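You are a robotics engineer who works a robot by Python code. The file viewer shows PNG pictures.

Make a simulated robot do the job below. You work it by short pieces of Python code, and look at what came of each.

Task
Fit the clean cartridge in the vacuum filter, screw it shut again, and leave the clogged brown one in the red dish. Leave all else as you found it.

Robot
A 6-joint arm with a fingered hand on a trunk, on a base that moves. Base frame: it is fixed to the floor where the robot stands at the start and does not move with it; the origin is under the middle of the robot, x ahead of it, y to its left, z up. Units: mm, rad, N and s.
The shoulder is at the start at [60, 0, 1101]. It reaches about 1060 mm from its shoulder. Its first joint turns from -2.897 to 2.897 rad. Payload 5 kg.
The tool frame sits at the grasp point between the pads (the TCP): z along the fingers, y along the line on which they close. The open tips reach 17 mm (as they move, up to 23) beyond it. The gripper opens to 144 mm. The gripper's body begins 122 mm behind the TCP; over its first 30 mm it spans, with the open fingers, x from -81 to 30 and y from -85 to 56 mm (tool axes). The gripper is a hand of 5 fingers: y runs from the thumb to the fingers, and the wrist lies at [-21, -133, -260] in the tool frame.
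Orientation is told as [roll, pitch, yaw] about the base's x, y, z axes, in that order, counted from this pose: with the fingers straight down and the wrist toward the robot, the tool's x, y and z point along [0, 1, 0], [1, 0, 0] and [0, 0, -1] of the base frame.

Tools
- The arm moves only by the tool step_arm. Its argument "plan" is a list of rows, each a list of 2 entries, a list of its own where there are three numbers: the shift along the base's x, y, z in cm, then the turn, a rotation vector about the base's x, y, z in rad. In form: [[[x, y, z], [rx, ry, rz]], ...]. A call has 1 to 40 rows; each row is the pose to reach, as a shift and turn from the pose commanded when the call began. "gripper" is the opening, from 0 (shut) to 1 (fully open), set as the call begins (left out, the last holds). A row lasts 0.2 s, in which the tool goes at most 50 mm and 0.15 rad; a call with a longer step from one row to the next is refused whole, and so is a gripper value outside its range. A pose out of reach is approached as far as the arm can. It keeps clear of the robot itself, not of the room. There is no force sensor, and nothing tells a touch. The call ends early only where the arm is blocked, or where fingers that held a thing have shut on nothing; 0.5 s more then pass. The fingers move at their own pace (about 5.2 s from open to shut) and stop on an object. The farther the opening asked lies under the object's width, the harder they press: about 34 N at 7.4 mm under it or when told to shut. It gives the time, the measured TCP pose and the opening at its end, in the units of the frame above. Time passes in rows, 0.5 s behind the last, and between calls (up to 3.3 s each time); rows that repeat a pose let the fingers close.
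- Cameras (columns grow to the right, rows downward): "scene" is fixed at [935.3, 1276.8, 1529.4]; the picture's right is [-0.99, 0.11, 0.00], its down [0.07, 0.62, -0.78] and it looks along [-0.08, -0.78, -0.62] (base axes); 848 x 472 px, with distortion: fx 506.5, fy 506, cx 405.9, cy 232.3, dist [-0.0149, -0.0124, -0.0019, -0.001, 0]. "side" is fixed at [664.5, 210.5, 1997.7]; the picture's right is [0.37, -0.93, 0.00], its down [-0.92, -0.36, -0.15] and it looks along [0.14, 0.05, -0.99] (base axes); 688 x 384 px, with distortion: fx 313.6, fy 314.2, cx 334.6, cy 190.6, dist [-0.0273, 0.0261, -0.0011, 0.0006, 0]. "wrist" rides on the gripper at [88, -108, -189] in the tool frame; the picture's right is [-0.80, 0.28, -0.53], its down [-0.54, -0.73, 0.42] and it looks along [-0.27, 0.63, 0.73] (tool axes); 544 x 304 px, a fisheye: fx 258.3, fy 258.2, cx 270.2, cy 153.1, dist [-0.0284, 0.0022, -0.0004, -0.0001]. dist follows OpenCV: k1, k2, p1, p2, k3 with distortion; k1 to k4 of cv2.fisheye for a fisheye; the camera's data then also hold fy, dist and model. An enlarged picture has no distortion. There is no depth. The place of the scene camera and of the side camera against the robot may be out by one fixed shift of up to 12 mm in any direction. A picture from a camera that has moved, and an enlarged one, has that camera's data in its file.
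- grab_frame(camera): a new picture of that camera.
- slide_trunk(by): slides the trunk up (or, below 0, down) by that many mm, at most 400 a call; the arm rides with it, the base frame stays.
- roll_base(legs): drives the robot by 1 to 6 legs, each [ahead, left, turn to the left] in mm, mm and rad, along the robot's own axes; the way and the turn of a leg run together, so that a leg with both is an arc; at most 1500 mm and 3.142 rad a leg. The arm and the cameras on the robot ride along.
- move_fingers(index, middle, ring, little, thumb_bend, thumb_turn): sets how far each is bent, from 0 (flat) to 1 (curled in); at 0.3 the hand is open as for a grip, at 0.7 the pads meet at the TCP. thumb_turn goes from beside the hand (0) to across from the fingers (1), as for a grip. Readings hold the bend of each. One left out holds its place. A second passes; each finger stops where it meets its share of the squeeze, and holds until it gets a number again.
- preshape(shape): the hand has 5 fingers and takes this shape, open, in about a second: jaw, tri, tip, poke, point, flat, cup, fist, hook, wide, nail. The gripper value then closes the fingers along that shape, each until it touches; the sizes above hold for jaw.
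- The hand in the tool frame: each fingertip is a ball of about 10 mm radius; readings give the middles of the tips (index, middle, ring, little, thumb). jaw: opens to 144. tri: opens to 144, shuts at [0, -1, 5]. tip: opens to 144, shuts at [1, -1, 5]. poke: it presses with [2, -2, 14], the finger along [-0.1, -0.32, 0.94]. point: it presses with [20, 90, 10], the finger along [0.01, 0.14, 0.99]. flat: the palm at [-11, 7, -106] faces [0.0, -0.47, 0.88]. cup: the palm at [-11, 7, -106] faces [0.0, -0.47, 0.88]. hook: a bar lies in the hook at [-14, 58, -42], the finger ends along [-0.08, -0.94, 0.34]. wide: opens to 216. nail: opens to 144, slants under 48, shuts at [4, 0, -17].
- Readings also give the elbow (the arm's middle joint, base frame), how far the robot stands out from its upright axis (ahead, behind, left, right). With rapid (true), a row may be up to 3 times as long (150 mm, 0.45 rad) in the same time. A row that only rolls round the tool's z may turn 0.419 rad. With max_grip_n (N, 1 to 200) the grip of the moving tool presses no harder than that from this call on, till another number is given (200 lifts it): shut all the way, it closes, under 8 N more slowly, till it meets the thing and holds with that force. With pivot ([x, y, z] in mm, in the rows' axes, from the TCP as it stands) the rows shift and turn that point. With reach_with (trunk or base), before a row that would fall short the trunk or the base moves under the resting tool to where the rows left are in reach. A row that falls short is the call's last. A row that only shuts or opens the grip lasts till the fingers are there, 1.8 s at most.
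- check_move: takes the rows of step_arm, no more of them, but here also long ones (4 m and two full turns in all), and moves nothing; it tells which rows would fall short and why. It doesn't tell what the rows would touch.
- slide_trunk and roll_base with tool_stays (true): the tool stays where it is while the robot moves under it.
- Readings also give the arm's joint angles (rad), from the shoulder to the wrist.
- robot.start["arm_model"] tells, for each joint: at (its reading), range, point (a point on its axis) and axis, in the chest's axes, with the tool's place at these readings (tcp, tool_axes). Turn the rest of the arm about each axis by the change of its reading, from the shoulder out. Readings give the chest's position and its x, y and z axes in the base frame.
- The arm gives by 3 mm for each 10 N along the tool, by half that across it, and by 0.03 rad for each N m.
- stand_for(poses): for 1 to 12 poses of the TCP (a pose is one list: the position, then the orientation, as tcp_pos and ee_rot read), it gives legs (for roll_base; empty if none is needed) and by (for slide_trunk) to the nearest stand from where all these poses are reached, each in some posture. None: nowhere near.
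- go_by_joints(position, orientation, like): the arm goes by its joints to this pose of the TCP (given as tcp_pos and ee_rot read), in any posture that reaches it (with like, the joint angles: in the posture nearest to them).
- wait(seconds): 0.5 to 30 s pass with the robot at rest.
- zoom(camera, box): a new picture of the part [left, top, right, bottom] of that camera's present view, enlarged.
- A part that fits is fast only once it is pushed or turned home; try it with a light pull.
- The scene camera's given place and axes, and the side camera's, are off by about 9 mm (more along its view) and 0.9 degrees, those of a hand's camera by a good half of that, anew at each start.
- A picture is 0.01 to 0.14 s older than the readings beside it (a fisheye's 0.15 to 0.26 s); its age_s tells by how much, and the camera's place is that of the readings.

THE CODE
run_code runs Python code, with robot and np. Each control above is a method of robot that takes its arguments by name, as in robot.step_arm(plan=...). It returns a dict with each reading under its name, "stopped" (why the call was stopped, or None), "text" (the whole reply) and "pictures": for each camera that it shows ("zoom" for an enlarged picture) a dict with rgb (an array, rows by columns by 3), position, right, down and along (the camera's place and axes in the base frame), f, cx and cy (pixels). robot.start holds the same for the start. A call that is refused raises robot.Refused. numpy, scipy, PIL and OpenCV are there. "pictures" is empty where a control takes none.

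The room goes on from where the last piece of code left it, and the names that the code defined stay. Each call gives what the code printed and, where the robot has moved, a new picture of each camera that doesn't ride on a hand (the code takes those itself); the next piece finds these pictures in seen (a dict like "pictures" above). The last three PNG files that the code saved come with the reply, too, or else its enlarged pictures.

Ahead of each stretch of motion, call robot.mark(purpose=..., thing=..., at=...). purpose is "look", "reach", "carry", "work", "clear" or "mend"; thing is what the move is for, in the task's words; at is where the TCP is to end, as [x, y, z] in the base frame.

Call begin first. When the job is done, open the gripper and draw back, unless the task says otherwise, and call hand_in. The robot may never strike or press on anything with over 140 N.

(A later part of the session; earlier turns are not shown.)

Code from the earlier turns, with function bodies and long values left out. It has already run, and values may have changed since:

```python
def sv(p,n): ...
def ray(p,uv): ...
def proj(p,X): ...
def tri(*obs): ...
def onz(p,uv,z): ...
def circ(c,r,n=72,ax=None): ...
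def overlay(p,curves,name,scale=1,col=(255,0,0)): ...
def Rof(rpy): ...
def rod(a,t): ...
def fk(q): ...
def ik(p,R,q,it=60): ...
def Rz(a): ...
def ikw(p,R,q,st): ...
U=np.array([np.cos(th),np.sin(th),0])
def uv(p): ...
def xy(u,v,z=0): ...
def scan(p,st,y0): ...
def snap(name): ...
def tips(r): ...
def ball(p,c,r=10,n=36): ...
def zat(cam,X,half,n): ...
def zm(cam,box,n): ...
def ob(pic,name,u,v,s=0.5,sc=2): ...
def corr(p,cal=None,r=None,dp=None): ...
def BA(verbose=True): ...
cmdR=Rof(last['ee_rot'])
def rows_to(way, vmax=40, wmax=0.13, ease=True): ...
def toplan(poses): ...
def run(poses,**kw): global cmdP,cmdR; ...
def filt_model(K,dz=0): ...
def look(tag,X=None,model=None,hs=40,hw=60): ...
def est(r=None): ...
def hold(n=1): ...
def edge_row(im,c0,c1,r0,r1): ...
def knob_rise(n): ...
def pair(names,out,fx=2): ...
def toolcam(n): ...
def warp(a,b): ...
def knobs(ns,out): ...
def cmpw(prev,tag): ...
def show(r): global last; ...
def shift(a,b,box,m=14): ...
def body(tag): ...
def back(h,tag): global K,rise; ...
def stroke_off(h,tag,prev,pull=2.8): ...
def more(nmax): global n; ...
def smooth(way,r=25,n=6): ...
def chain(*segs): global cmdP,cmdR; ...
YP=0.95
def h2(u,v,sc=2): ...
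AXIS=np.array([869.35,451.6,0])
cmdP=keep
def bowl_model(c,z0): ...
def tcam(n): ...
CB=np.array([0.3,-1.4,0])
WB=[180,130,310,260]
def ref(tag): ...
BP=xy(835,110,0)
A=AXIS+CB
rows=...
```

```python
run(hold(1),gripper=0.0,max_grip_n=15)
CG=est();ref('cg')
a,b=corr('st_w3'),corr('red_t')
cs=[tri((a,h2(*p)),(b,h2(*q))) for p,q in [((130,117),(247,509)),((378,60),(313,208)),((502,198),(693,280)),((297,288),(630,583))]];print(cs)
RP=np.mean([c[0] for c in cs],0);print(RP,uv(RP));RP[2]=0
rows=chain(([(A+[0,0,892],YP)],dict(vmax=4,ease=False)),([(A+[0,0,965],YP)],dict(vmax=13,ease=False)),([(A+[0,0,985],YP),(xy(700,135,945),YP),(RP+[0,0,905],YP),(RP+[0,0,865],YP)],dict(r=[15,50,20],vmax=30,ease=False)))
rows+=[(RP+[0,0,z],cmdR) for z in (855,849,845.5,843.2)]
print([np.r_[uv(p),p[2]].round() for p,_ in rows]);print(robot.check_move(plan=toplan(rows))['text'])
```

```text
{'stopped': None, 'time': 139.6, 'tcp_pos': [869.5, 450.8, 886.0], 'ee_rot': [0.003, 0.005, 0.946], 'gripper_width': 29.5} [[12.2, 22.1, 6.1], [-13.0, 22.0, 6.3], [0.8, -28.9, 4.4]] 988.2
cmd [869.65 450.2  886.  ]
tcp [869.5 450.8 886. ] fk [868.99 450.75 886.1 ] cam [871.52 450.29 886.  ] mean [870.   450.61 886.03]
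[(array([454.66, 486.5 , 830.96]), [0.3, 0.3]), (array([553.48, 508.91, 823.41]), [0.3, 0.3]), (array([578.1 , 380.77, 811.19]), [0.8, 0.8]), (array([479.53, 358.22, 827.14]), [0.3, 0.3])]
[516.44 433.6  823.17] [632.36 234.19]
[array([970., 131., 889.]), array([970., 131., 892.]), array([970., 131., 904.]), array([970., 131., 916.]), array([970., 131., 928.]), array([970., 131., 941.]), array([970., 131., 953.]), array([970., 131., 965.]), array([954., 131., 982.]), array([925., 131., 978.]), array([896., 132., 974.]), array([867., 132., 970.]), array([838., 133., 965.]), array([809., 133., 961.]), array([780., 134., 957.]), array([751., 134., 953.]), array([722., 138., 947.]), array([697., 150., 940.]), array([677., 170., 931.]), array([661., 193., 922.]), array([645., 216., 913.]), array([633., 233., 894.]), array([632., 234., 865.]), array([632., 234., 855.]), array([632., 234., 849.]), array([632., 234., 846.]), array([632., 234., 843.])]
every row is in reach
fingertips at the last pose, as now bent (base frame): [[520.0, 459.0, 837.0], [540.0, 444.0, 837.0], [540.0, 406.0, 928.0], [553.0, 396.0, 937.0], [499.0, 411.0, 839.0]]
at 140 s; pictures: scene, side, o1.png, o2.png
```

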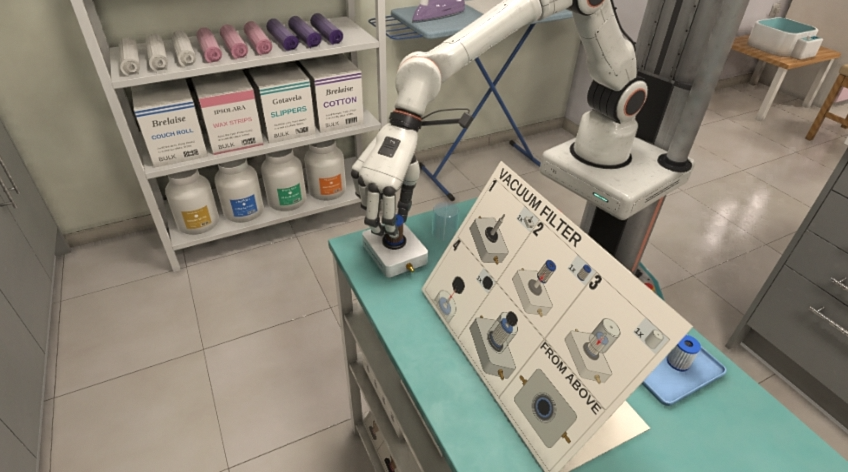

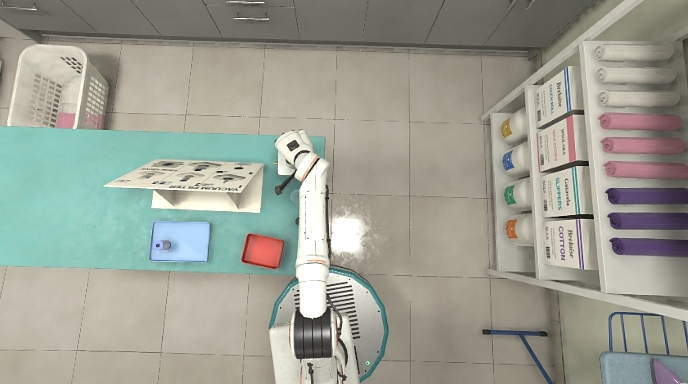

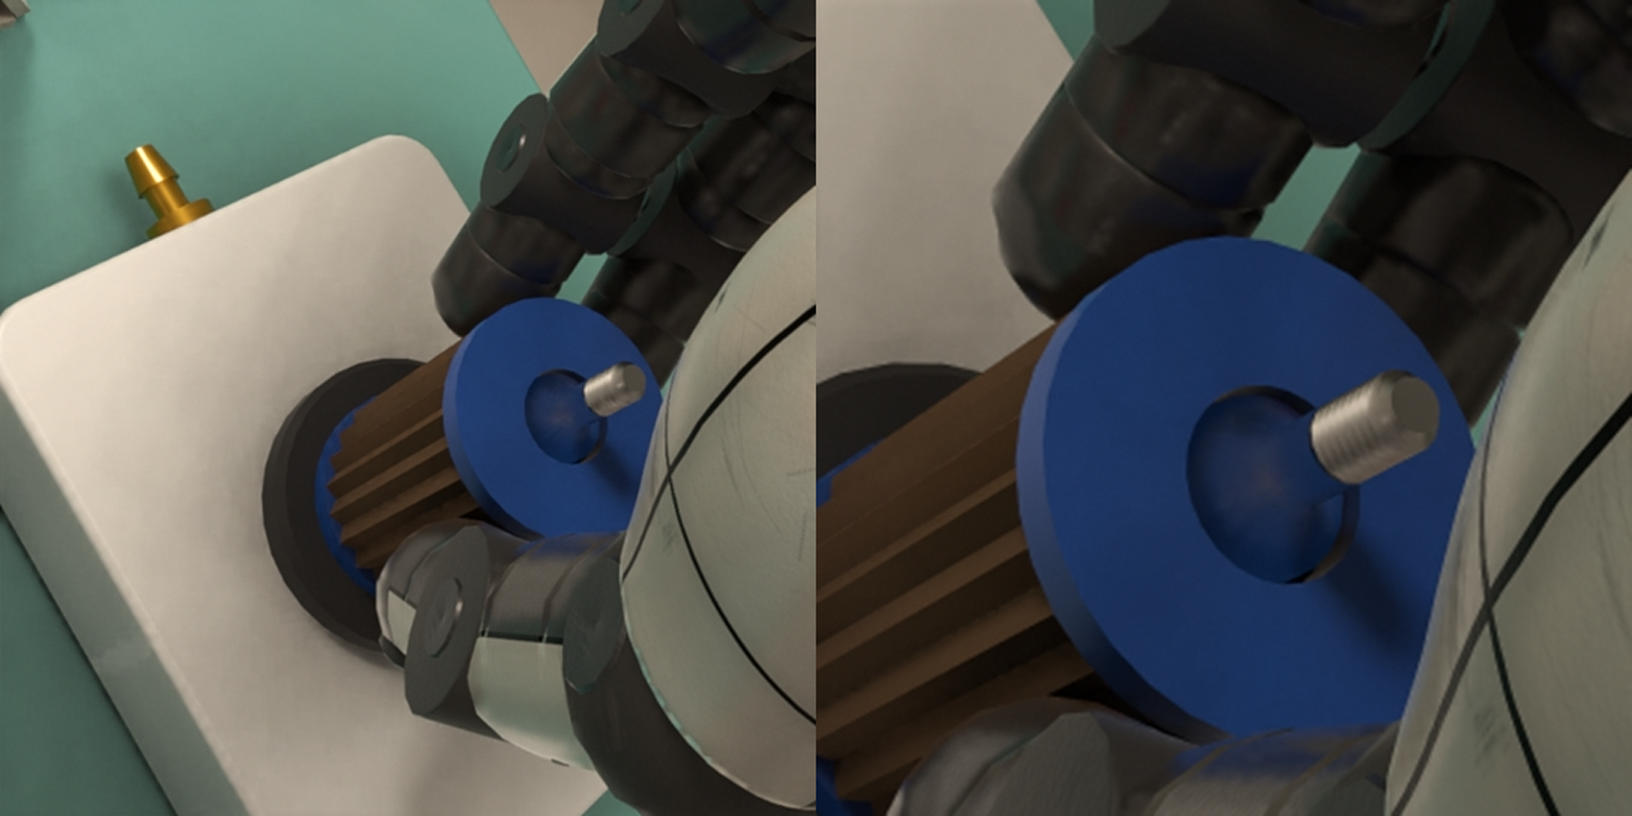

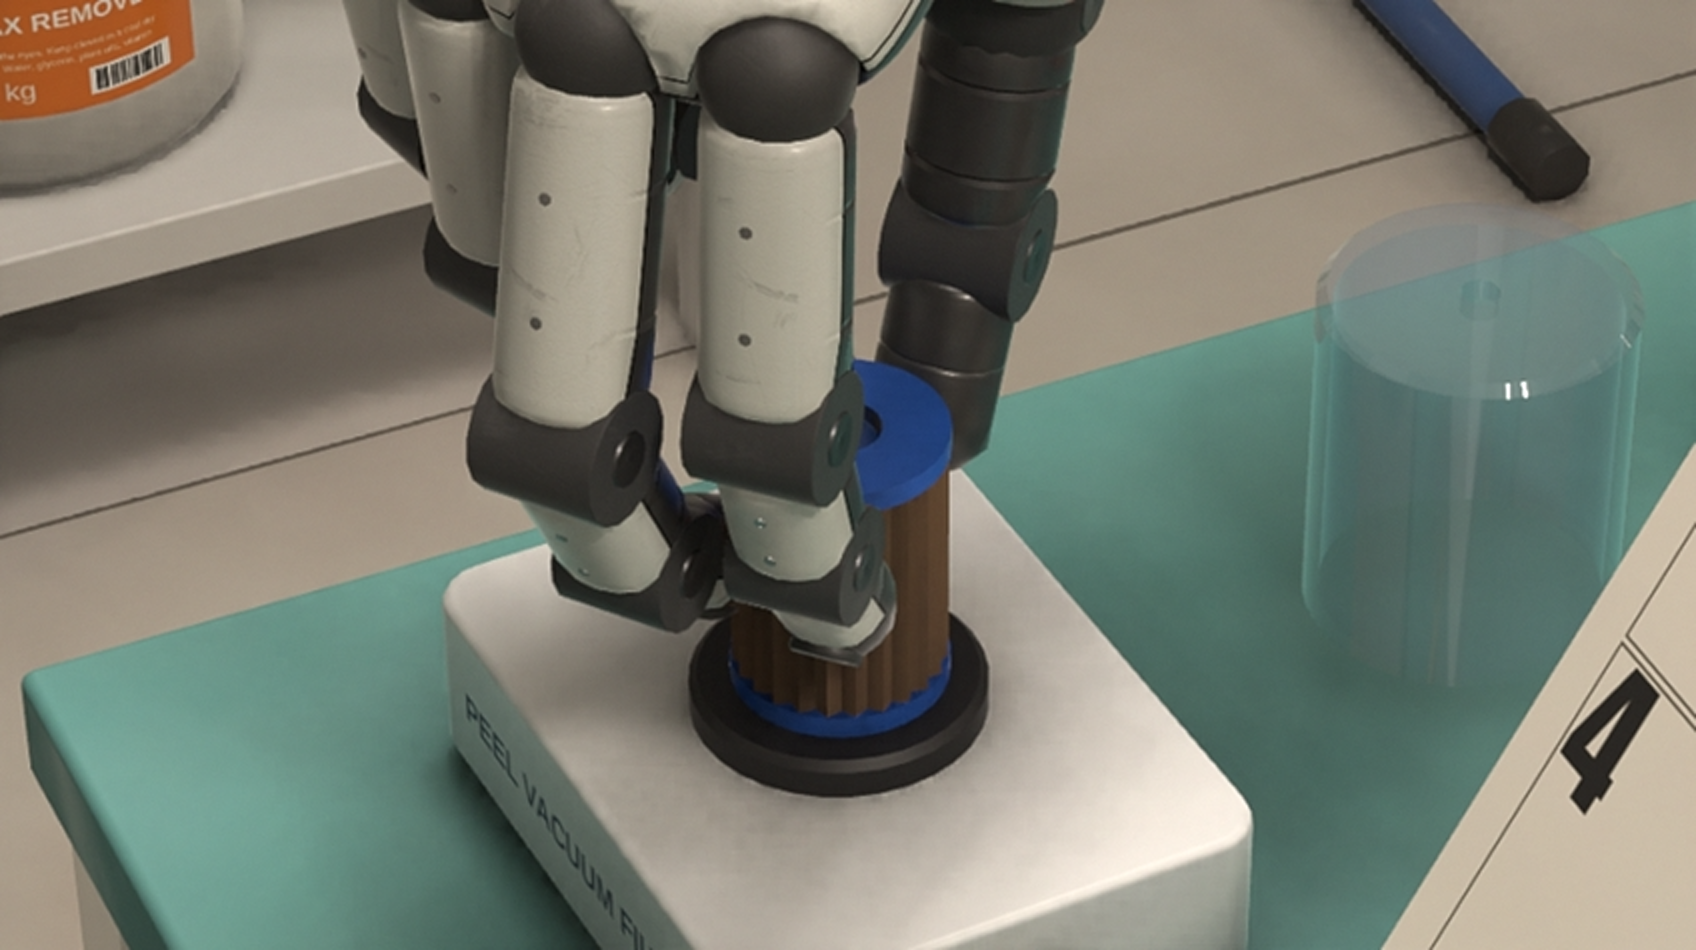

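```python
robot.mark(purpose='carry',thing='clogged brown cartridge',at=[RP[0],RP[1],844])
run(rows);est()
zm('wrist',WB,'cd_w');pair(['cg_w','cd_w'],'o1.png',1.4)
zm('scene',[370,198,420,256],'post_s');pair(['post_s'],'o2.png');print(body('post_s')[0])
zm('side',[278,146,310,174],'post_t');zm('side',[230,215,335,285],'red_t2');pair(['post_t','red_t2'],'o3.png',1.2)
```

```text
{'stopped': None, 'time': 145.4, 'tcp_pos': [516.9, 434.1, 845.3], 'ee_rot': [0.004, 0.0, 0.948], 'gripper_width': 29.5} [[12.6, 21.1, 5.0], [-12.1, 21.8, 6.1], [0.8, -28.9, 4.4]] 987.7
cmd [516.44 433.6  843.2 ]
tcp [516.9 434.1 845.3] fk [516.27 433.55 845.53] cam [518.24 434.63 847.15] mean [517.14 434.09 845.99]
[869.14 451.45 923.34]
at 145 s; pictures: scene, side, o1.png, o2.png, o3.png
```

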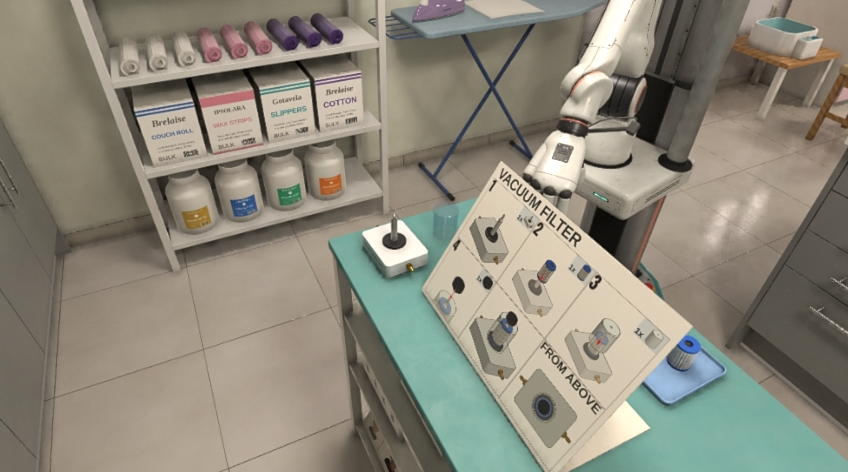

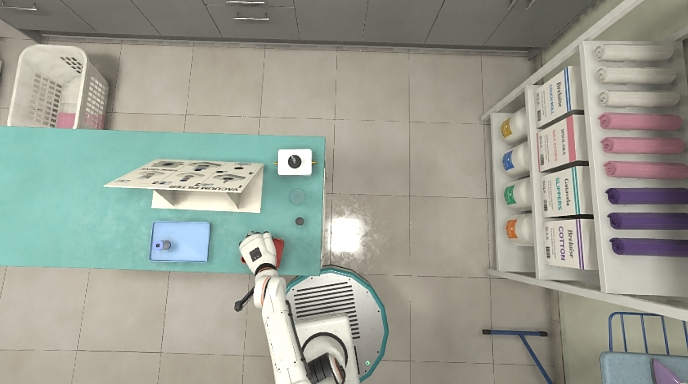

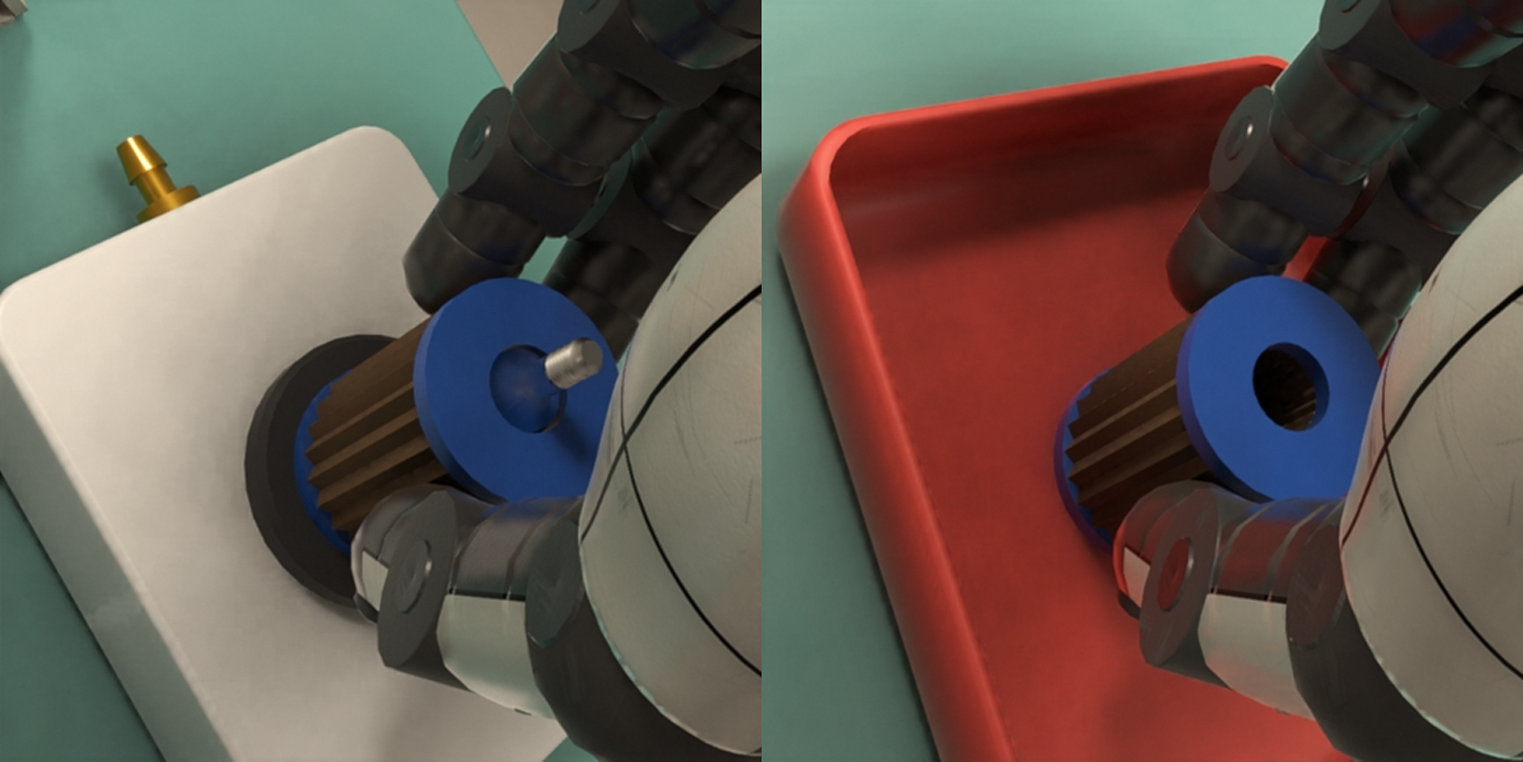

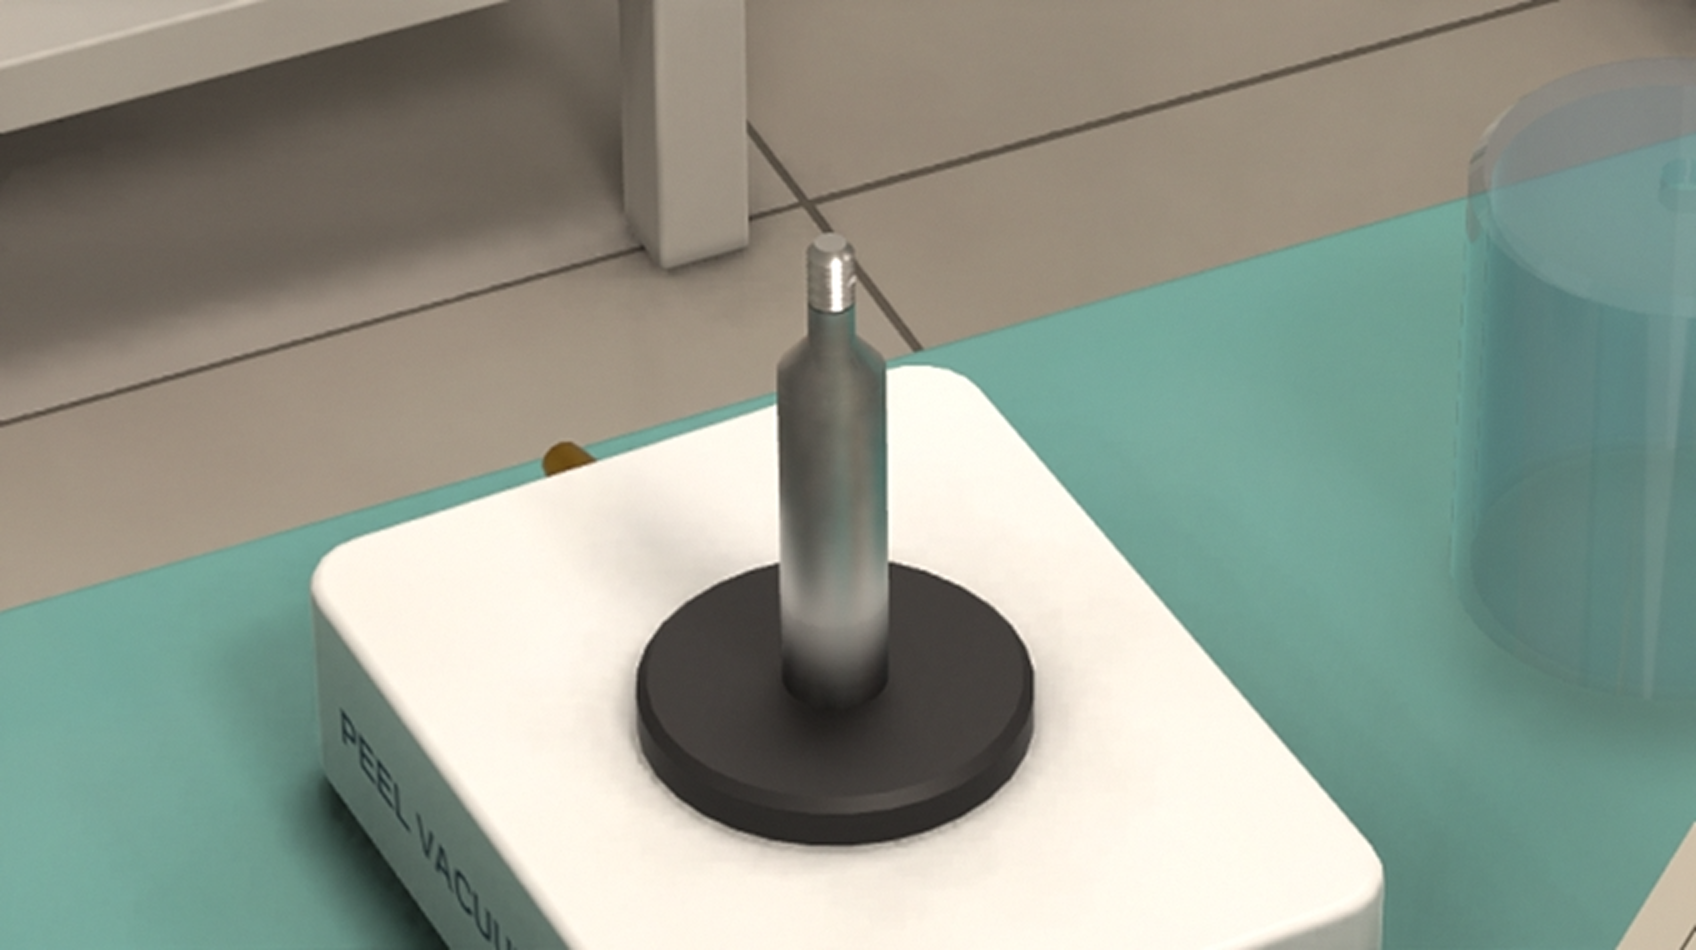

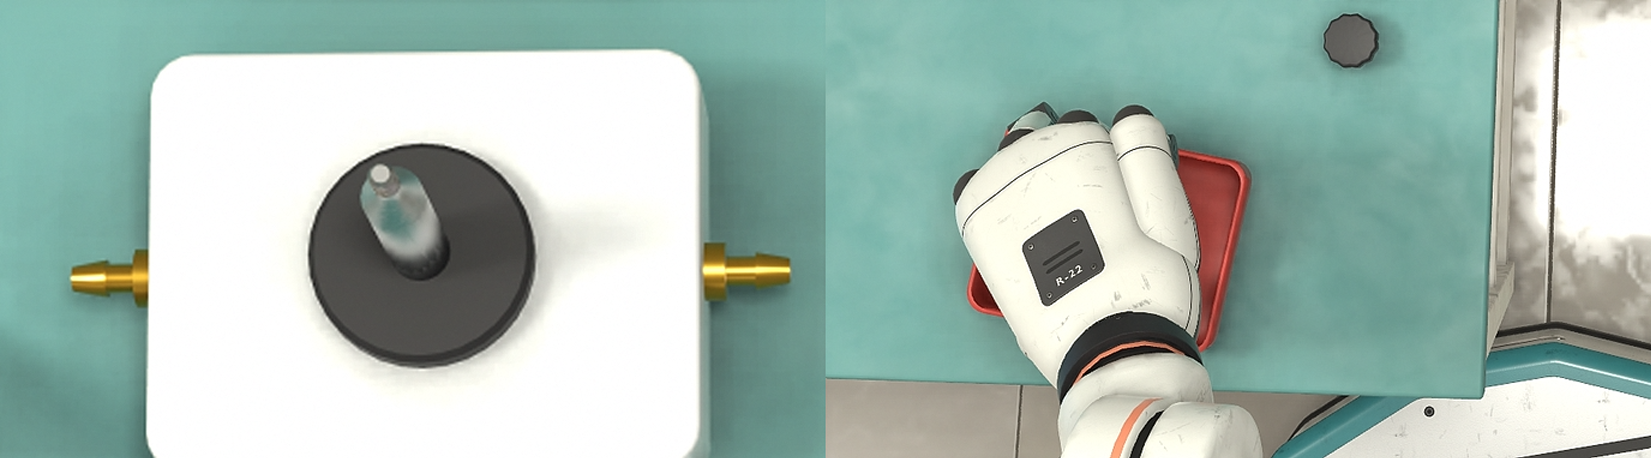

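```python
robot.mark(purpose='clear',thing='clogged brown cartridge',at=[RP[0],RP[1],900])
run([(RP+[0,0,845.4],cmdR)]*4,gripper=0.42)
CP=np.array([398.0,785.0,0])
robot.mark(purpose='reach',thing='clean cartridge',at=[398,785,846])
rows=chain(([(RP+[0,0,925],YP),(CP+[0,0,930],YP),(CP+[0,0,880],YP)],dict(r=[30,25],vmax=36)),([(CP+[0,0,845.7],YP)],dict(vmax=15)))
print([np.r_[uv(p),p[2]].round() for p,_ in rows]);print(robot.check_move(plan=toplan(rows))['text'])
run(rows);est()
zm('wrist',WB,'n0_w');pair(['c0_w','n0_w'],'o1.png',1.5)
zat('scene',CP+[0,0,845],55,'n0_s');z=corr('n0_s');overlay(z,[ball(z,c) for c in tips(last)[[0,1,4]]],'o2.png',2)
```

```text
{'stopped': None, 'time': 147.3, 'tcp_pos': [518.2, 435.2, 846.1], 'ee_rot': [0.005, 0.003, 0.947], 'gripper_width': 61.2} [[12.8, 40.6, 5.2], [-11.4, 40.2, 6.2], [-0.2, -41.8, 4.1]] 987.6
cmd [516.44 433.6  845.4 ]
[array([632., 234., 862.]), array([632., 234., 896.]), array([633., 255., 920.]), array([633., 289., 925.]), array([634., 323., 926.]), array([635., 357., 927.]), array([635., 391., 927.]), array([636., 425., 928.]), array([637., 459., 928.]), array([637., 492., 928.]), array([638., 526., 929.]), array([638., 560., 929.]), array([639., 594., 927.]), array([639., 605., 897.]), array([639., 605., 880.]), array([639., 605., 874.]), array([639., 605., 863.]), array([639., 605., 851.]), array([639., 605., 846.])]
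every row is in reach
fingertips at the last pose, as now bent (base frame): [[411.0, 826.0, 840.0], [432.0, 811.0, 839.0], [421.0, 757.0, 924.0], [435.0, 746.0, 933.0], [374.0, 751.0, 841.0]]
{'stopped': None, 'time': 152.1, 'tcp_pos': [398.7, 785.9, 845.8], 'ee_rot': [0.005, 0.001, 0.947], 'gripper_width': 61.2} [[12.8, 40.6, 5.2], [-11.4, 40.2, 6.2], [-0.2, -41.8, 4.1]] 988.0
cmd [398.  785.  845.7]
tcp [398.7 785.9 845.8] fk [398.42 785.81 846.77] cam [399.91 785.65 847.05] mean [399.01 785.79 846.54]
at 152 s; pictures: scene, side, o1.png, o2.png
```

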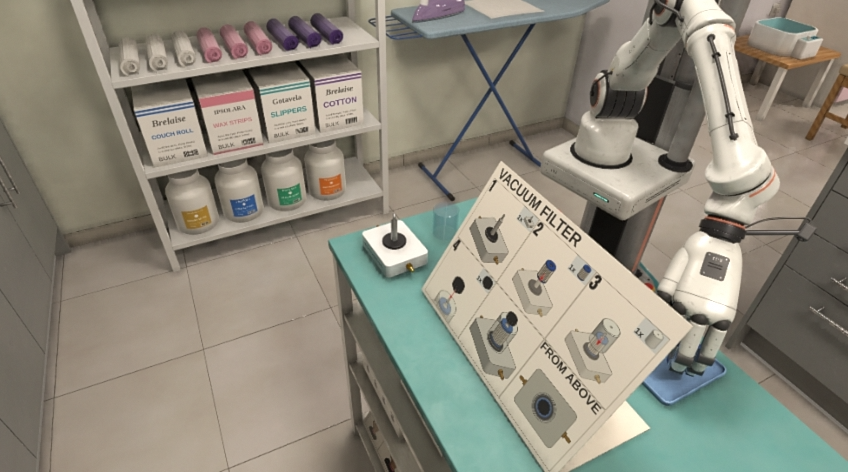

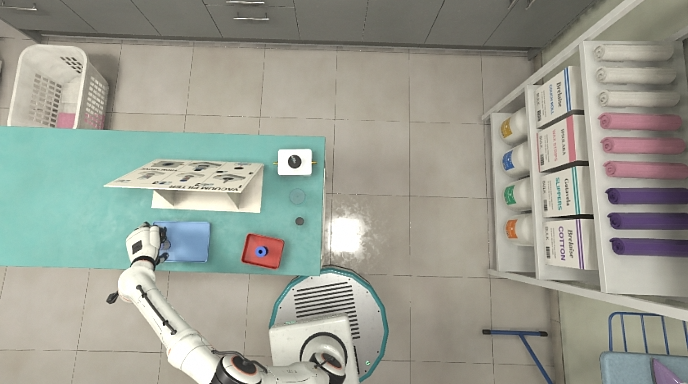

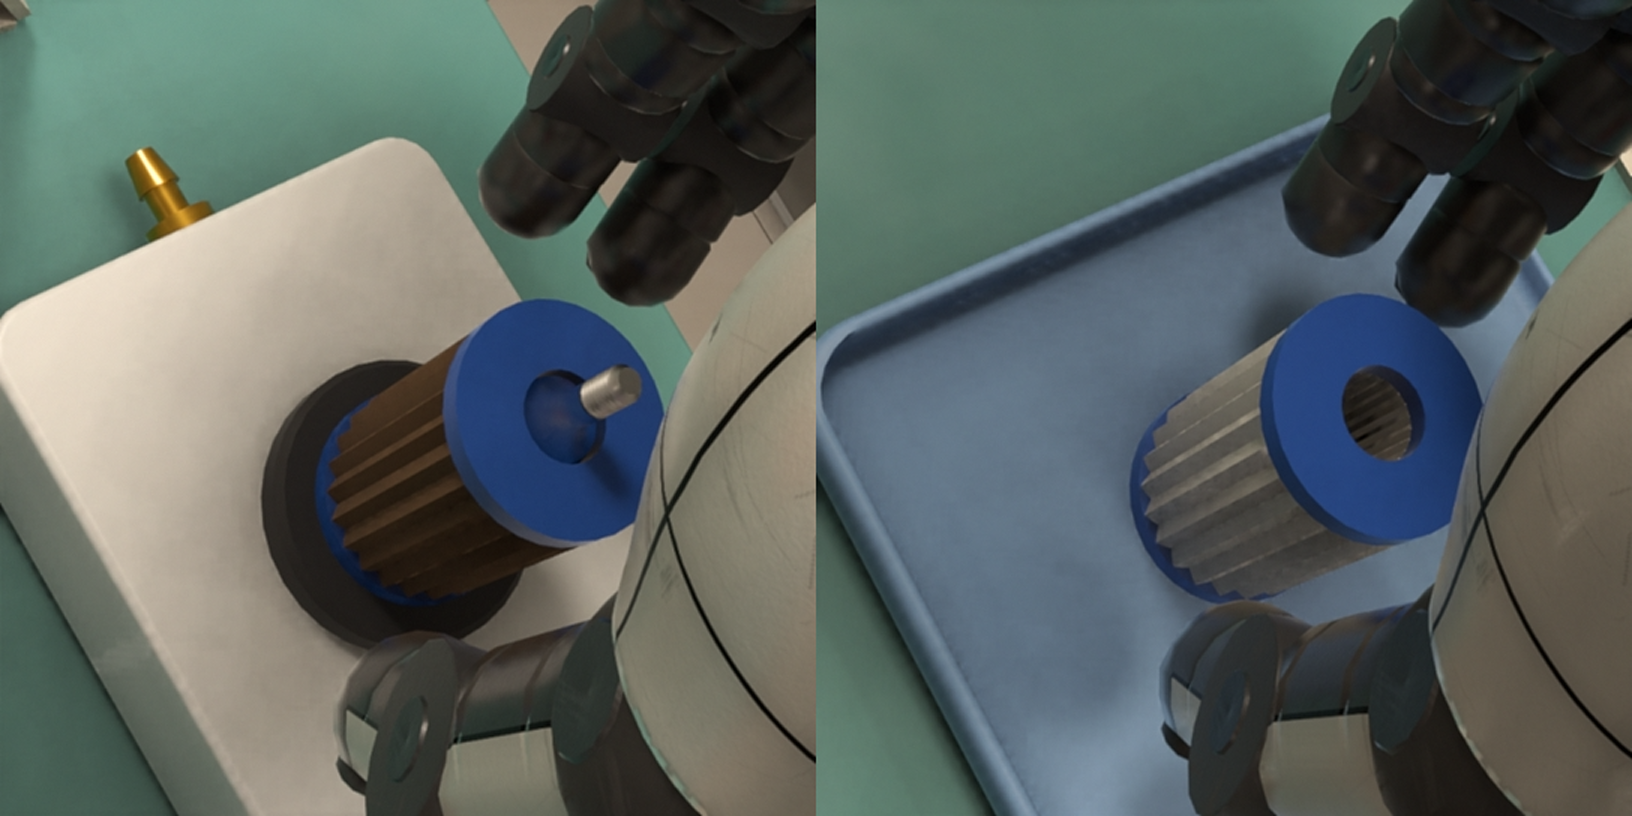

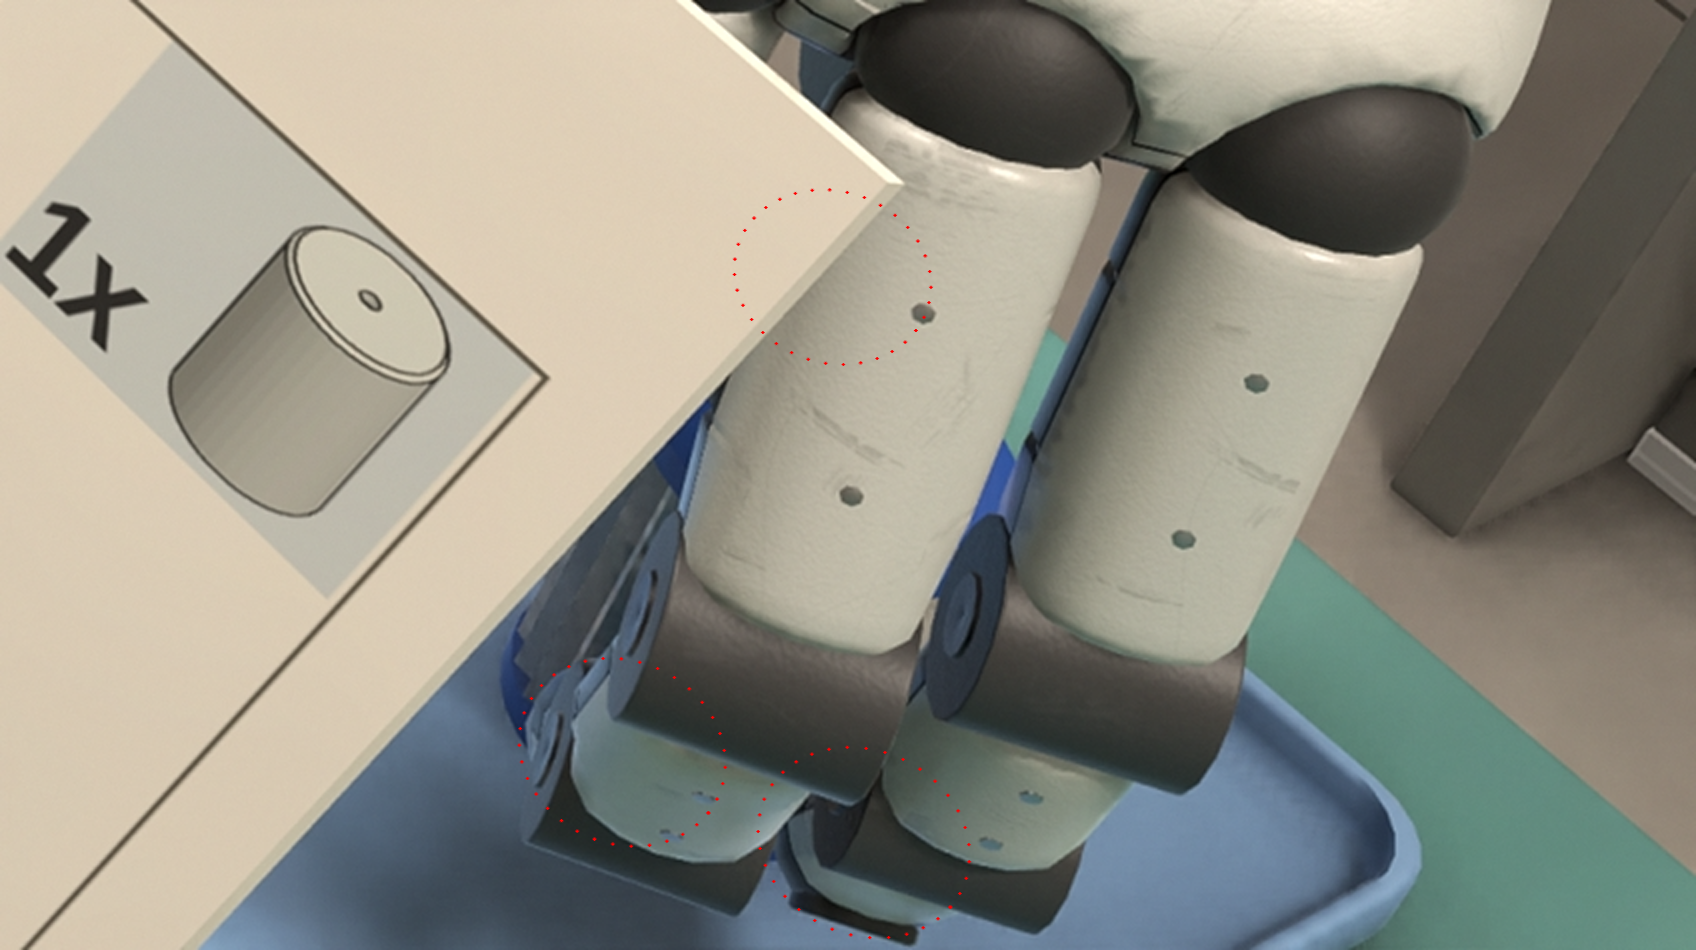

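```python
run(hold(1),gripper=0.0,max_grip_n=15);zm('wrist',WB,'ng_w')
assert 25<last['gripper_width']<36
robot.mark(purpose='carry',thing='clean cartridge',at=[869,451,886])
rows=[(CP+[0,0,z],cmdR) for z in (850,860)];keep=cmdP.copy();cmdP=rows[-1][0].copy()
rows+=chain(([(CP+[0,0,925],YP),(xy(650,230,955),YP),(xy(720,135,975),YP),(A+[0,0,995],YP),(A+[0,0,975],YP)],dict(r=[25,50,30,25],vmax=34,ease=False)))
rows+=[(A+[0,0,z],cmdR) for z in (966,961)];cmdP=keep
print([np.r_[uv(p),p[2]].round() for p,_ in rows])
run(rows);est();ref('n1');pair(['cg_w','n1_w'],'o1.png',1.5)
def cart_model(c,z0): return [circ([c[0],c[1],z0],18.8),circ([c[0],c[1],z0+50],18.8)]
overlay(corr('n1_s'),cart_model(AXIS,961-39.7),'o2.png',2)
```

```text
{'stopped': None, 'time': 154.4, 'tcp_pos': [398.8, 785.9, 845.4], 'ee_rot': [0.004, 0.001, 0.947], 'gripper_width': 31.2} [[11.6, 22.4, 4.8], [-12.4, 22.4, 4.5], [0.1, -29.0, 4.3]] 988.0
cmd [398.  785.  845.7]
[array([639., 605., 850.]), array([639., 605., 860.]), array([639., 605., 894.]), array([640., 590., 921.]), array([641., 558., 929.]), array([642., 524., 931.]), array([643., 491., 934.]), array([643., 457., 937.]), array([644., 424., 939.]), array([645., 390., 942.]), array([646., 357., 945.]), array([647., 323., 948.]), array([648., 290., 950.]), array([651., 257., 953.]), array([660., 225., 957.]), array([676., 196., 962.]), array([695., 169., 968.]), array([719., 146., 973.]), array([750., 137., 977.]), array([784., 134., 980.]), array([817., 133., 983.]), array([850., 133., 985.]), array([884., 132., 988.]), array([917., 132., 991.]), array([951., 131., 993.]), array([970., 131., 975.]), array([970., 131., 966.]), array([970., 131., 961.])]
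{'stopped': None, 'time': 161.2, 'tcp_pos': [870.4, 450.8, 961.7], 'ee_rot': [-0.001, 0.001, 0.949], 'gripper_width': 28.2} [[12.0, 21.2, 6.2], [-12.4, 22.4, 4.5], [0.1, -29.0, 4.3]] 986.7
cmd [869.65 450.2  961.  ]
tcp [870.4 450.8 961.7] fk [870.51 451.54 961.52] cam [871.85 451.76 961.48] mean [870.92 451.37 961.57]
at 161 s; pictures: scene, side, o1.png, o2.png
```

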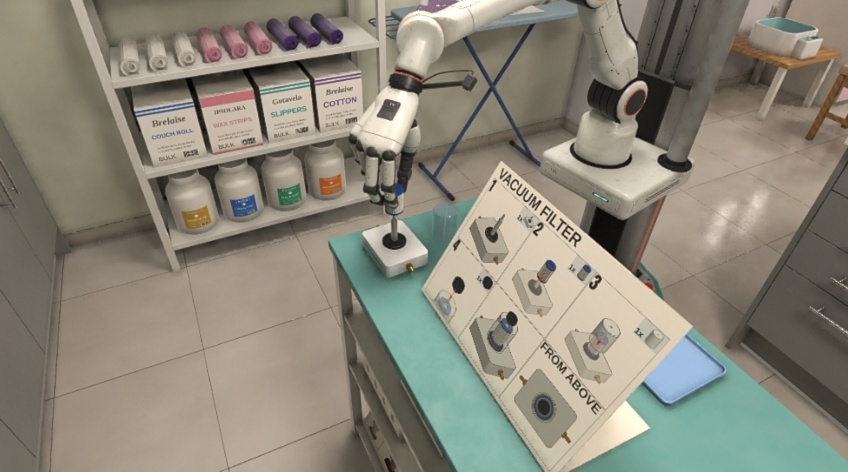

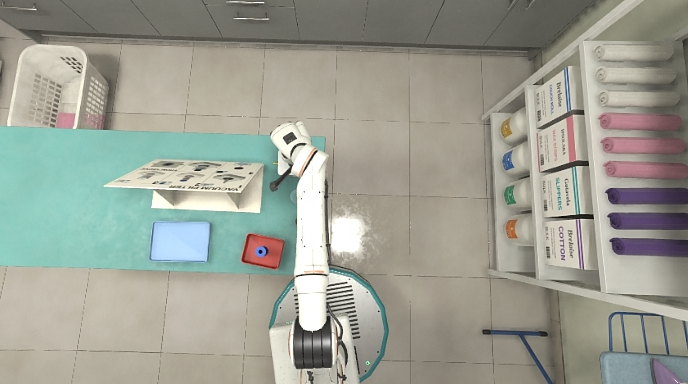

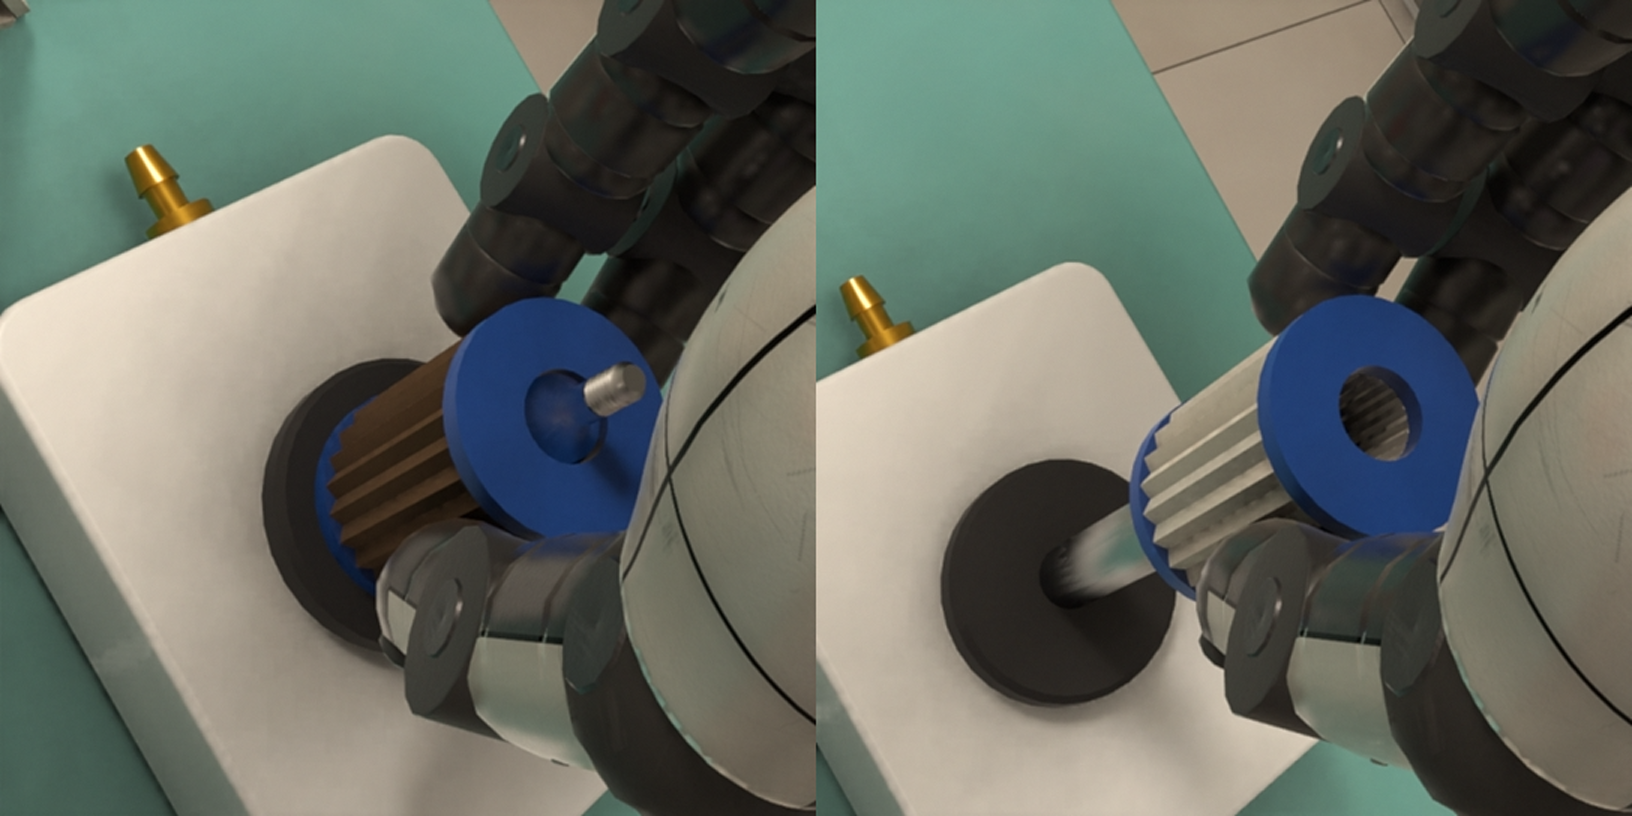

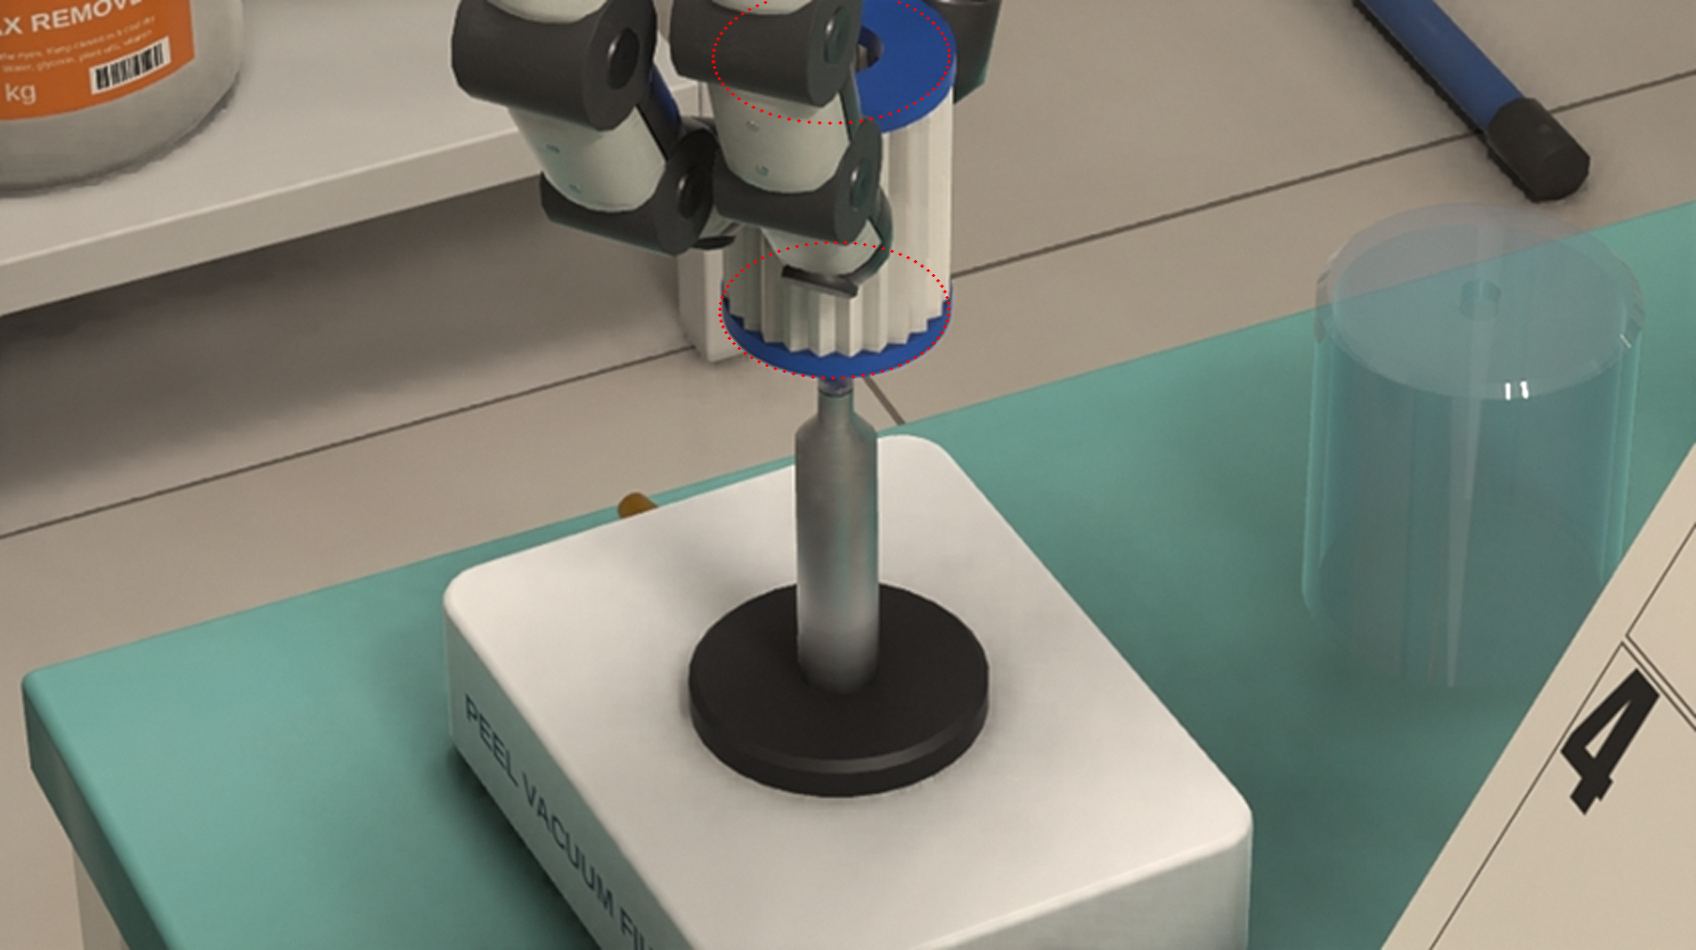

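```python
run([(A+[0,0,z],cmdR) for z in (956,950,944,939,935,931,926,920,913,906,899,893,889,886,884)]);est()
ref('n2');pair(['cg_w','n2_w'],'o1.png',1.5);overlay(corr('n2_s'),cart_model(AXIS,846.3),'o2.png',2);print(body('n2_k')[0])
```

```text
{'stopped': None, 'time': 164.4, 'tcp_pos': [871.0, 451.7, 884.6], 'ee_rot': [0.001, -0.001, 0.949], 'gripper_width': 27.9} [[12.0, 21.2, 6.2], [-12.4, 22.4, 4.5], [0.1, -29.0, 4.3]] 986.7
cmd [869.65 450.2  884.  ]
tcp [871.  451.7 884.6] fk [870.25 451.65 884.11] cam [872.57 451.09 885.02] mean [871.27 451.48 884.58]
[869.13 451.43 923.34]
at 164 s; pictures: scene, side, o1.png, o2.png
```

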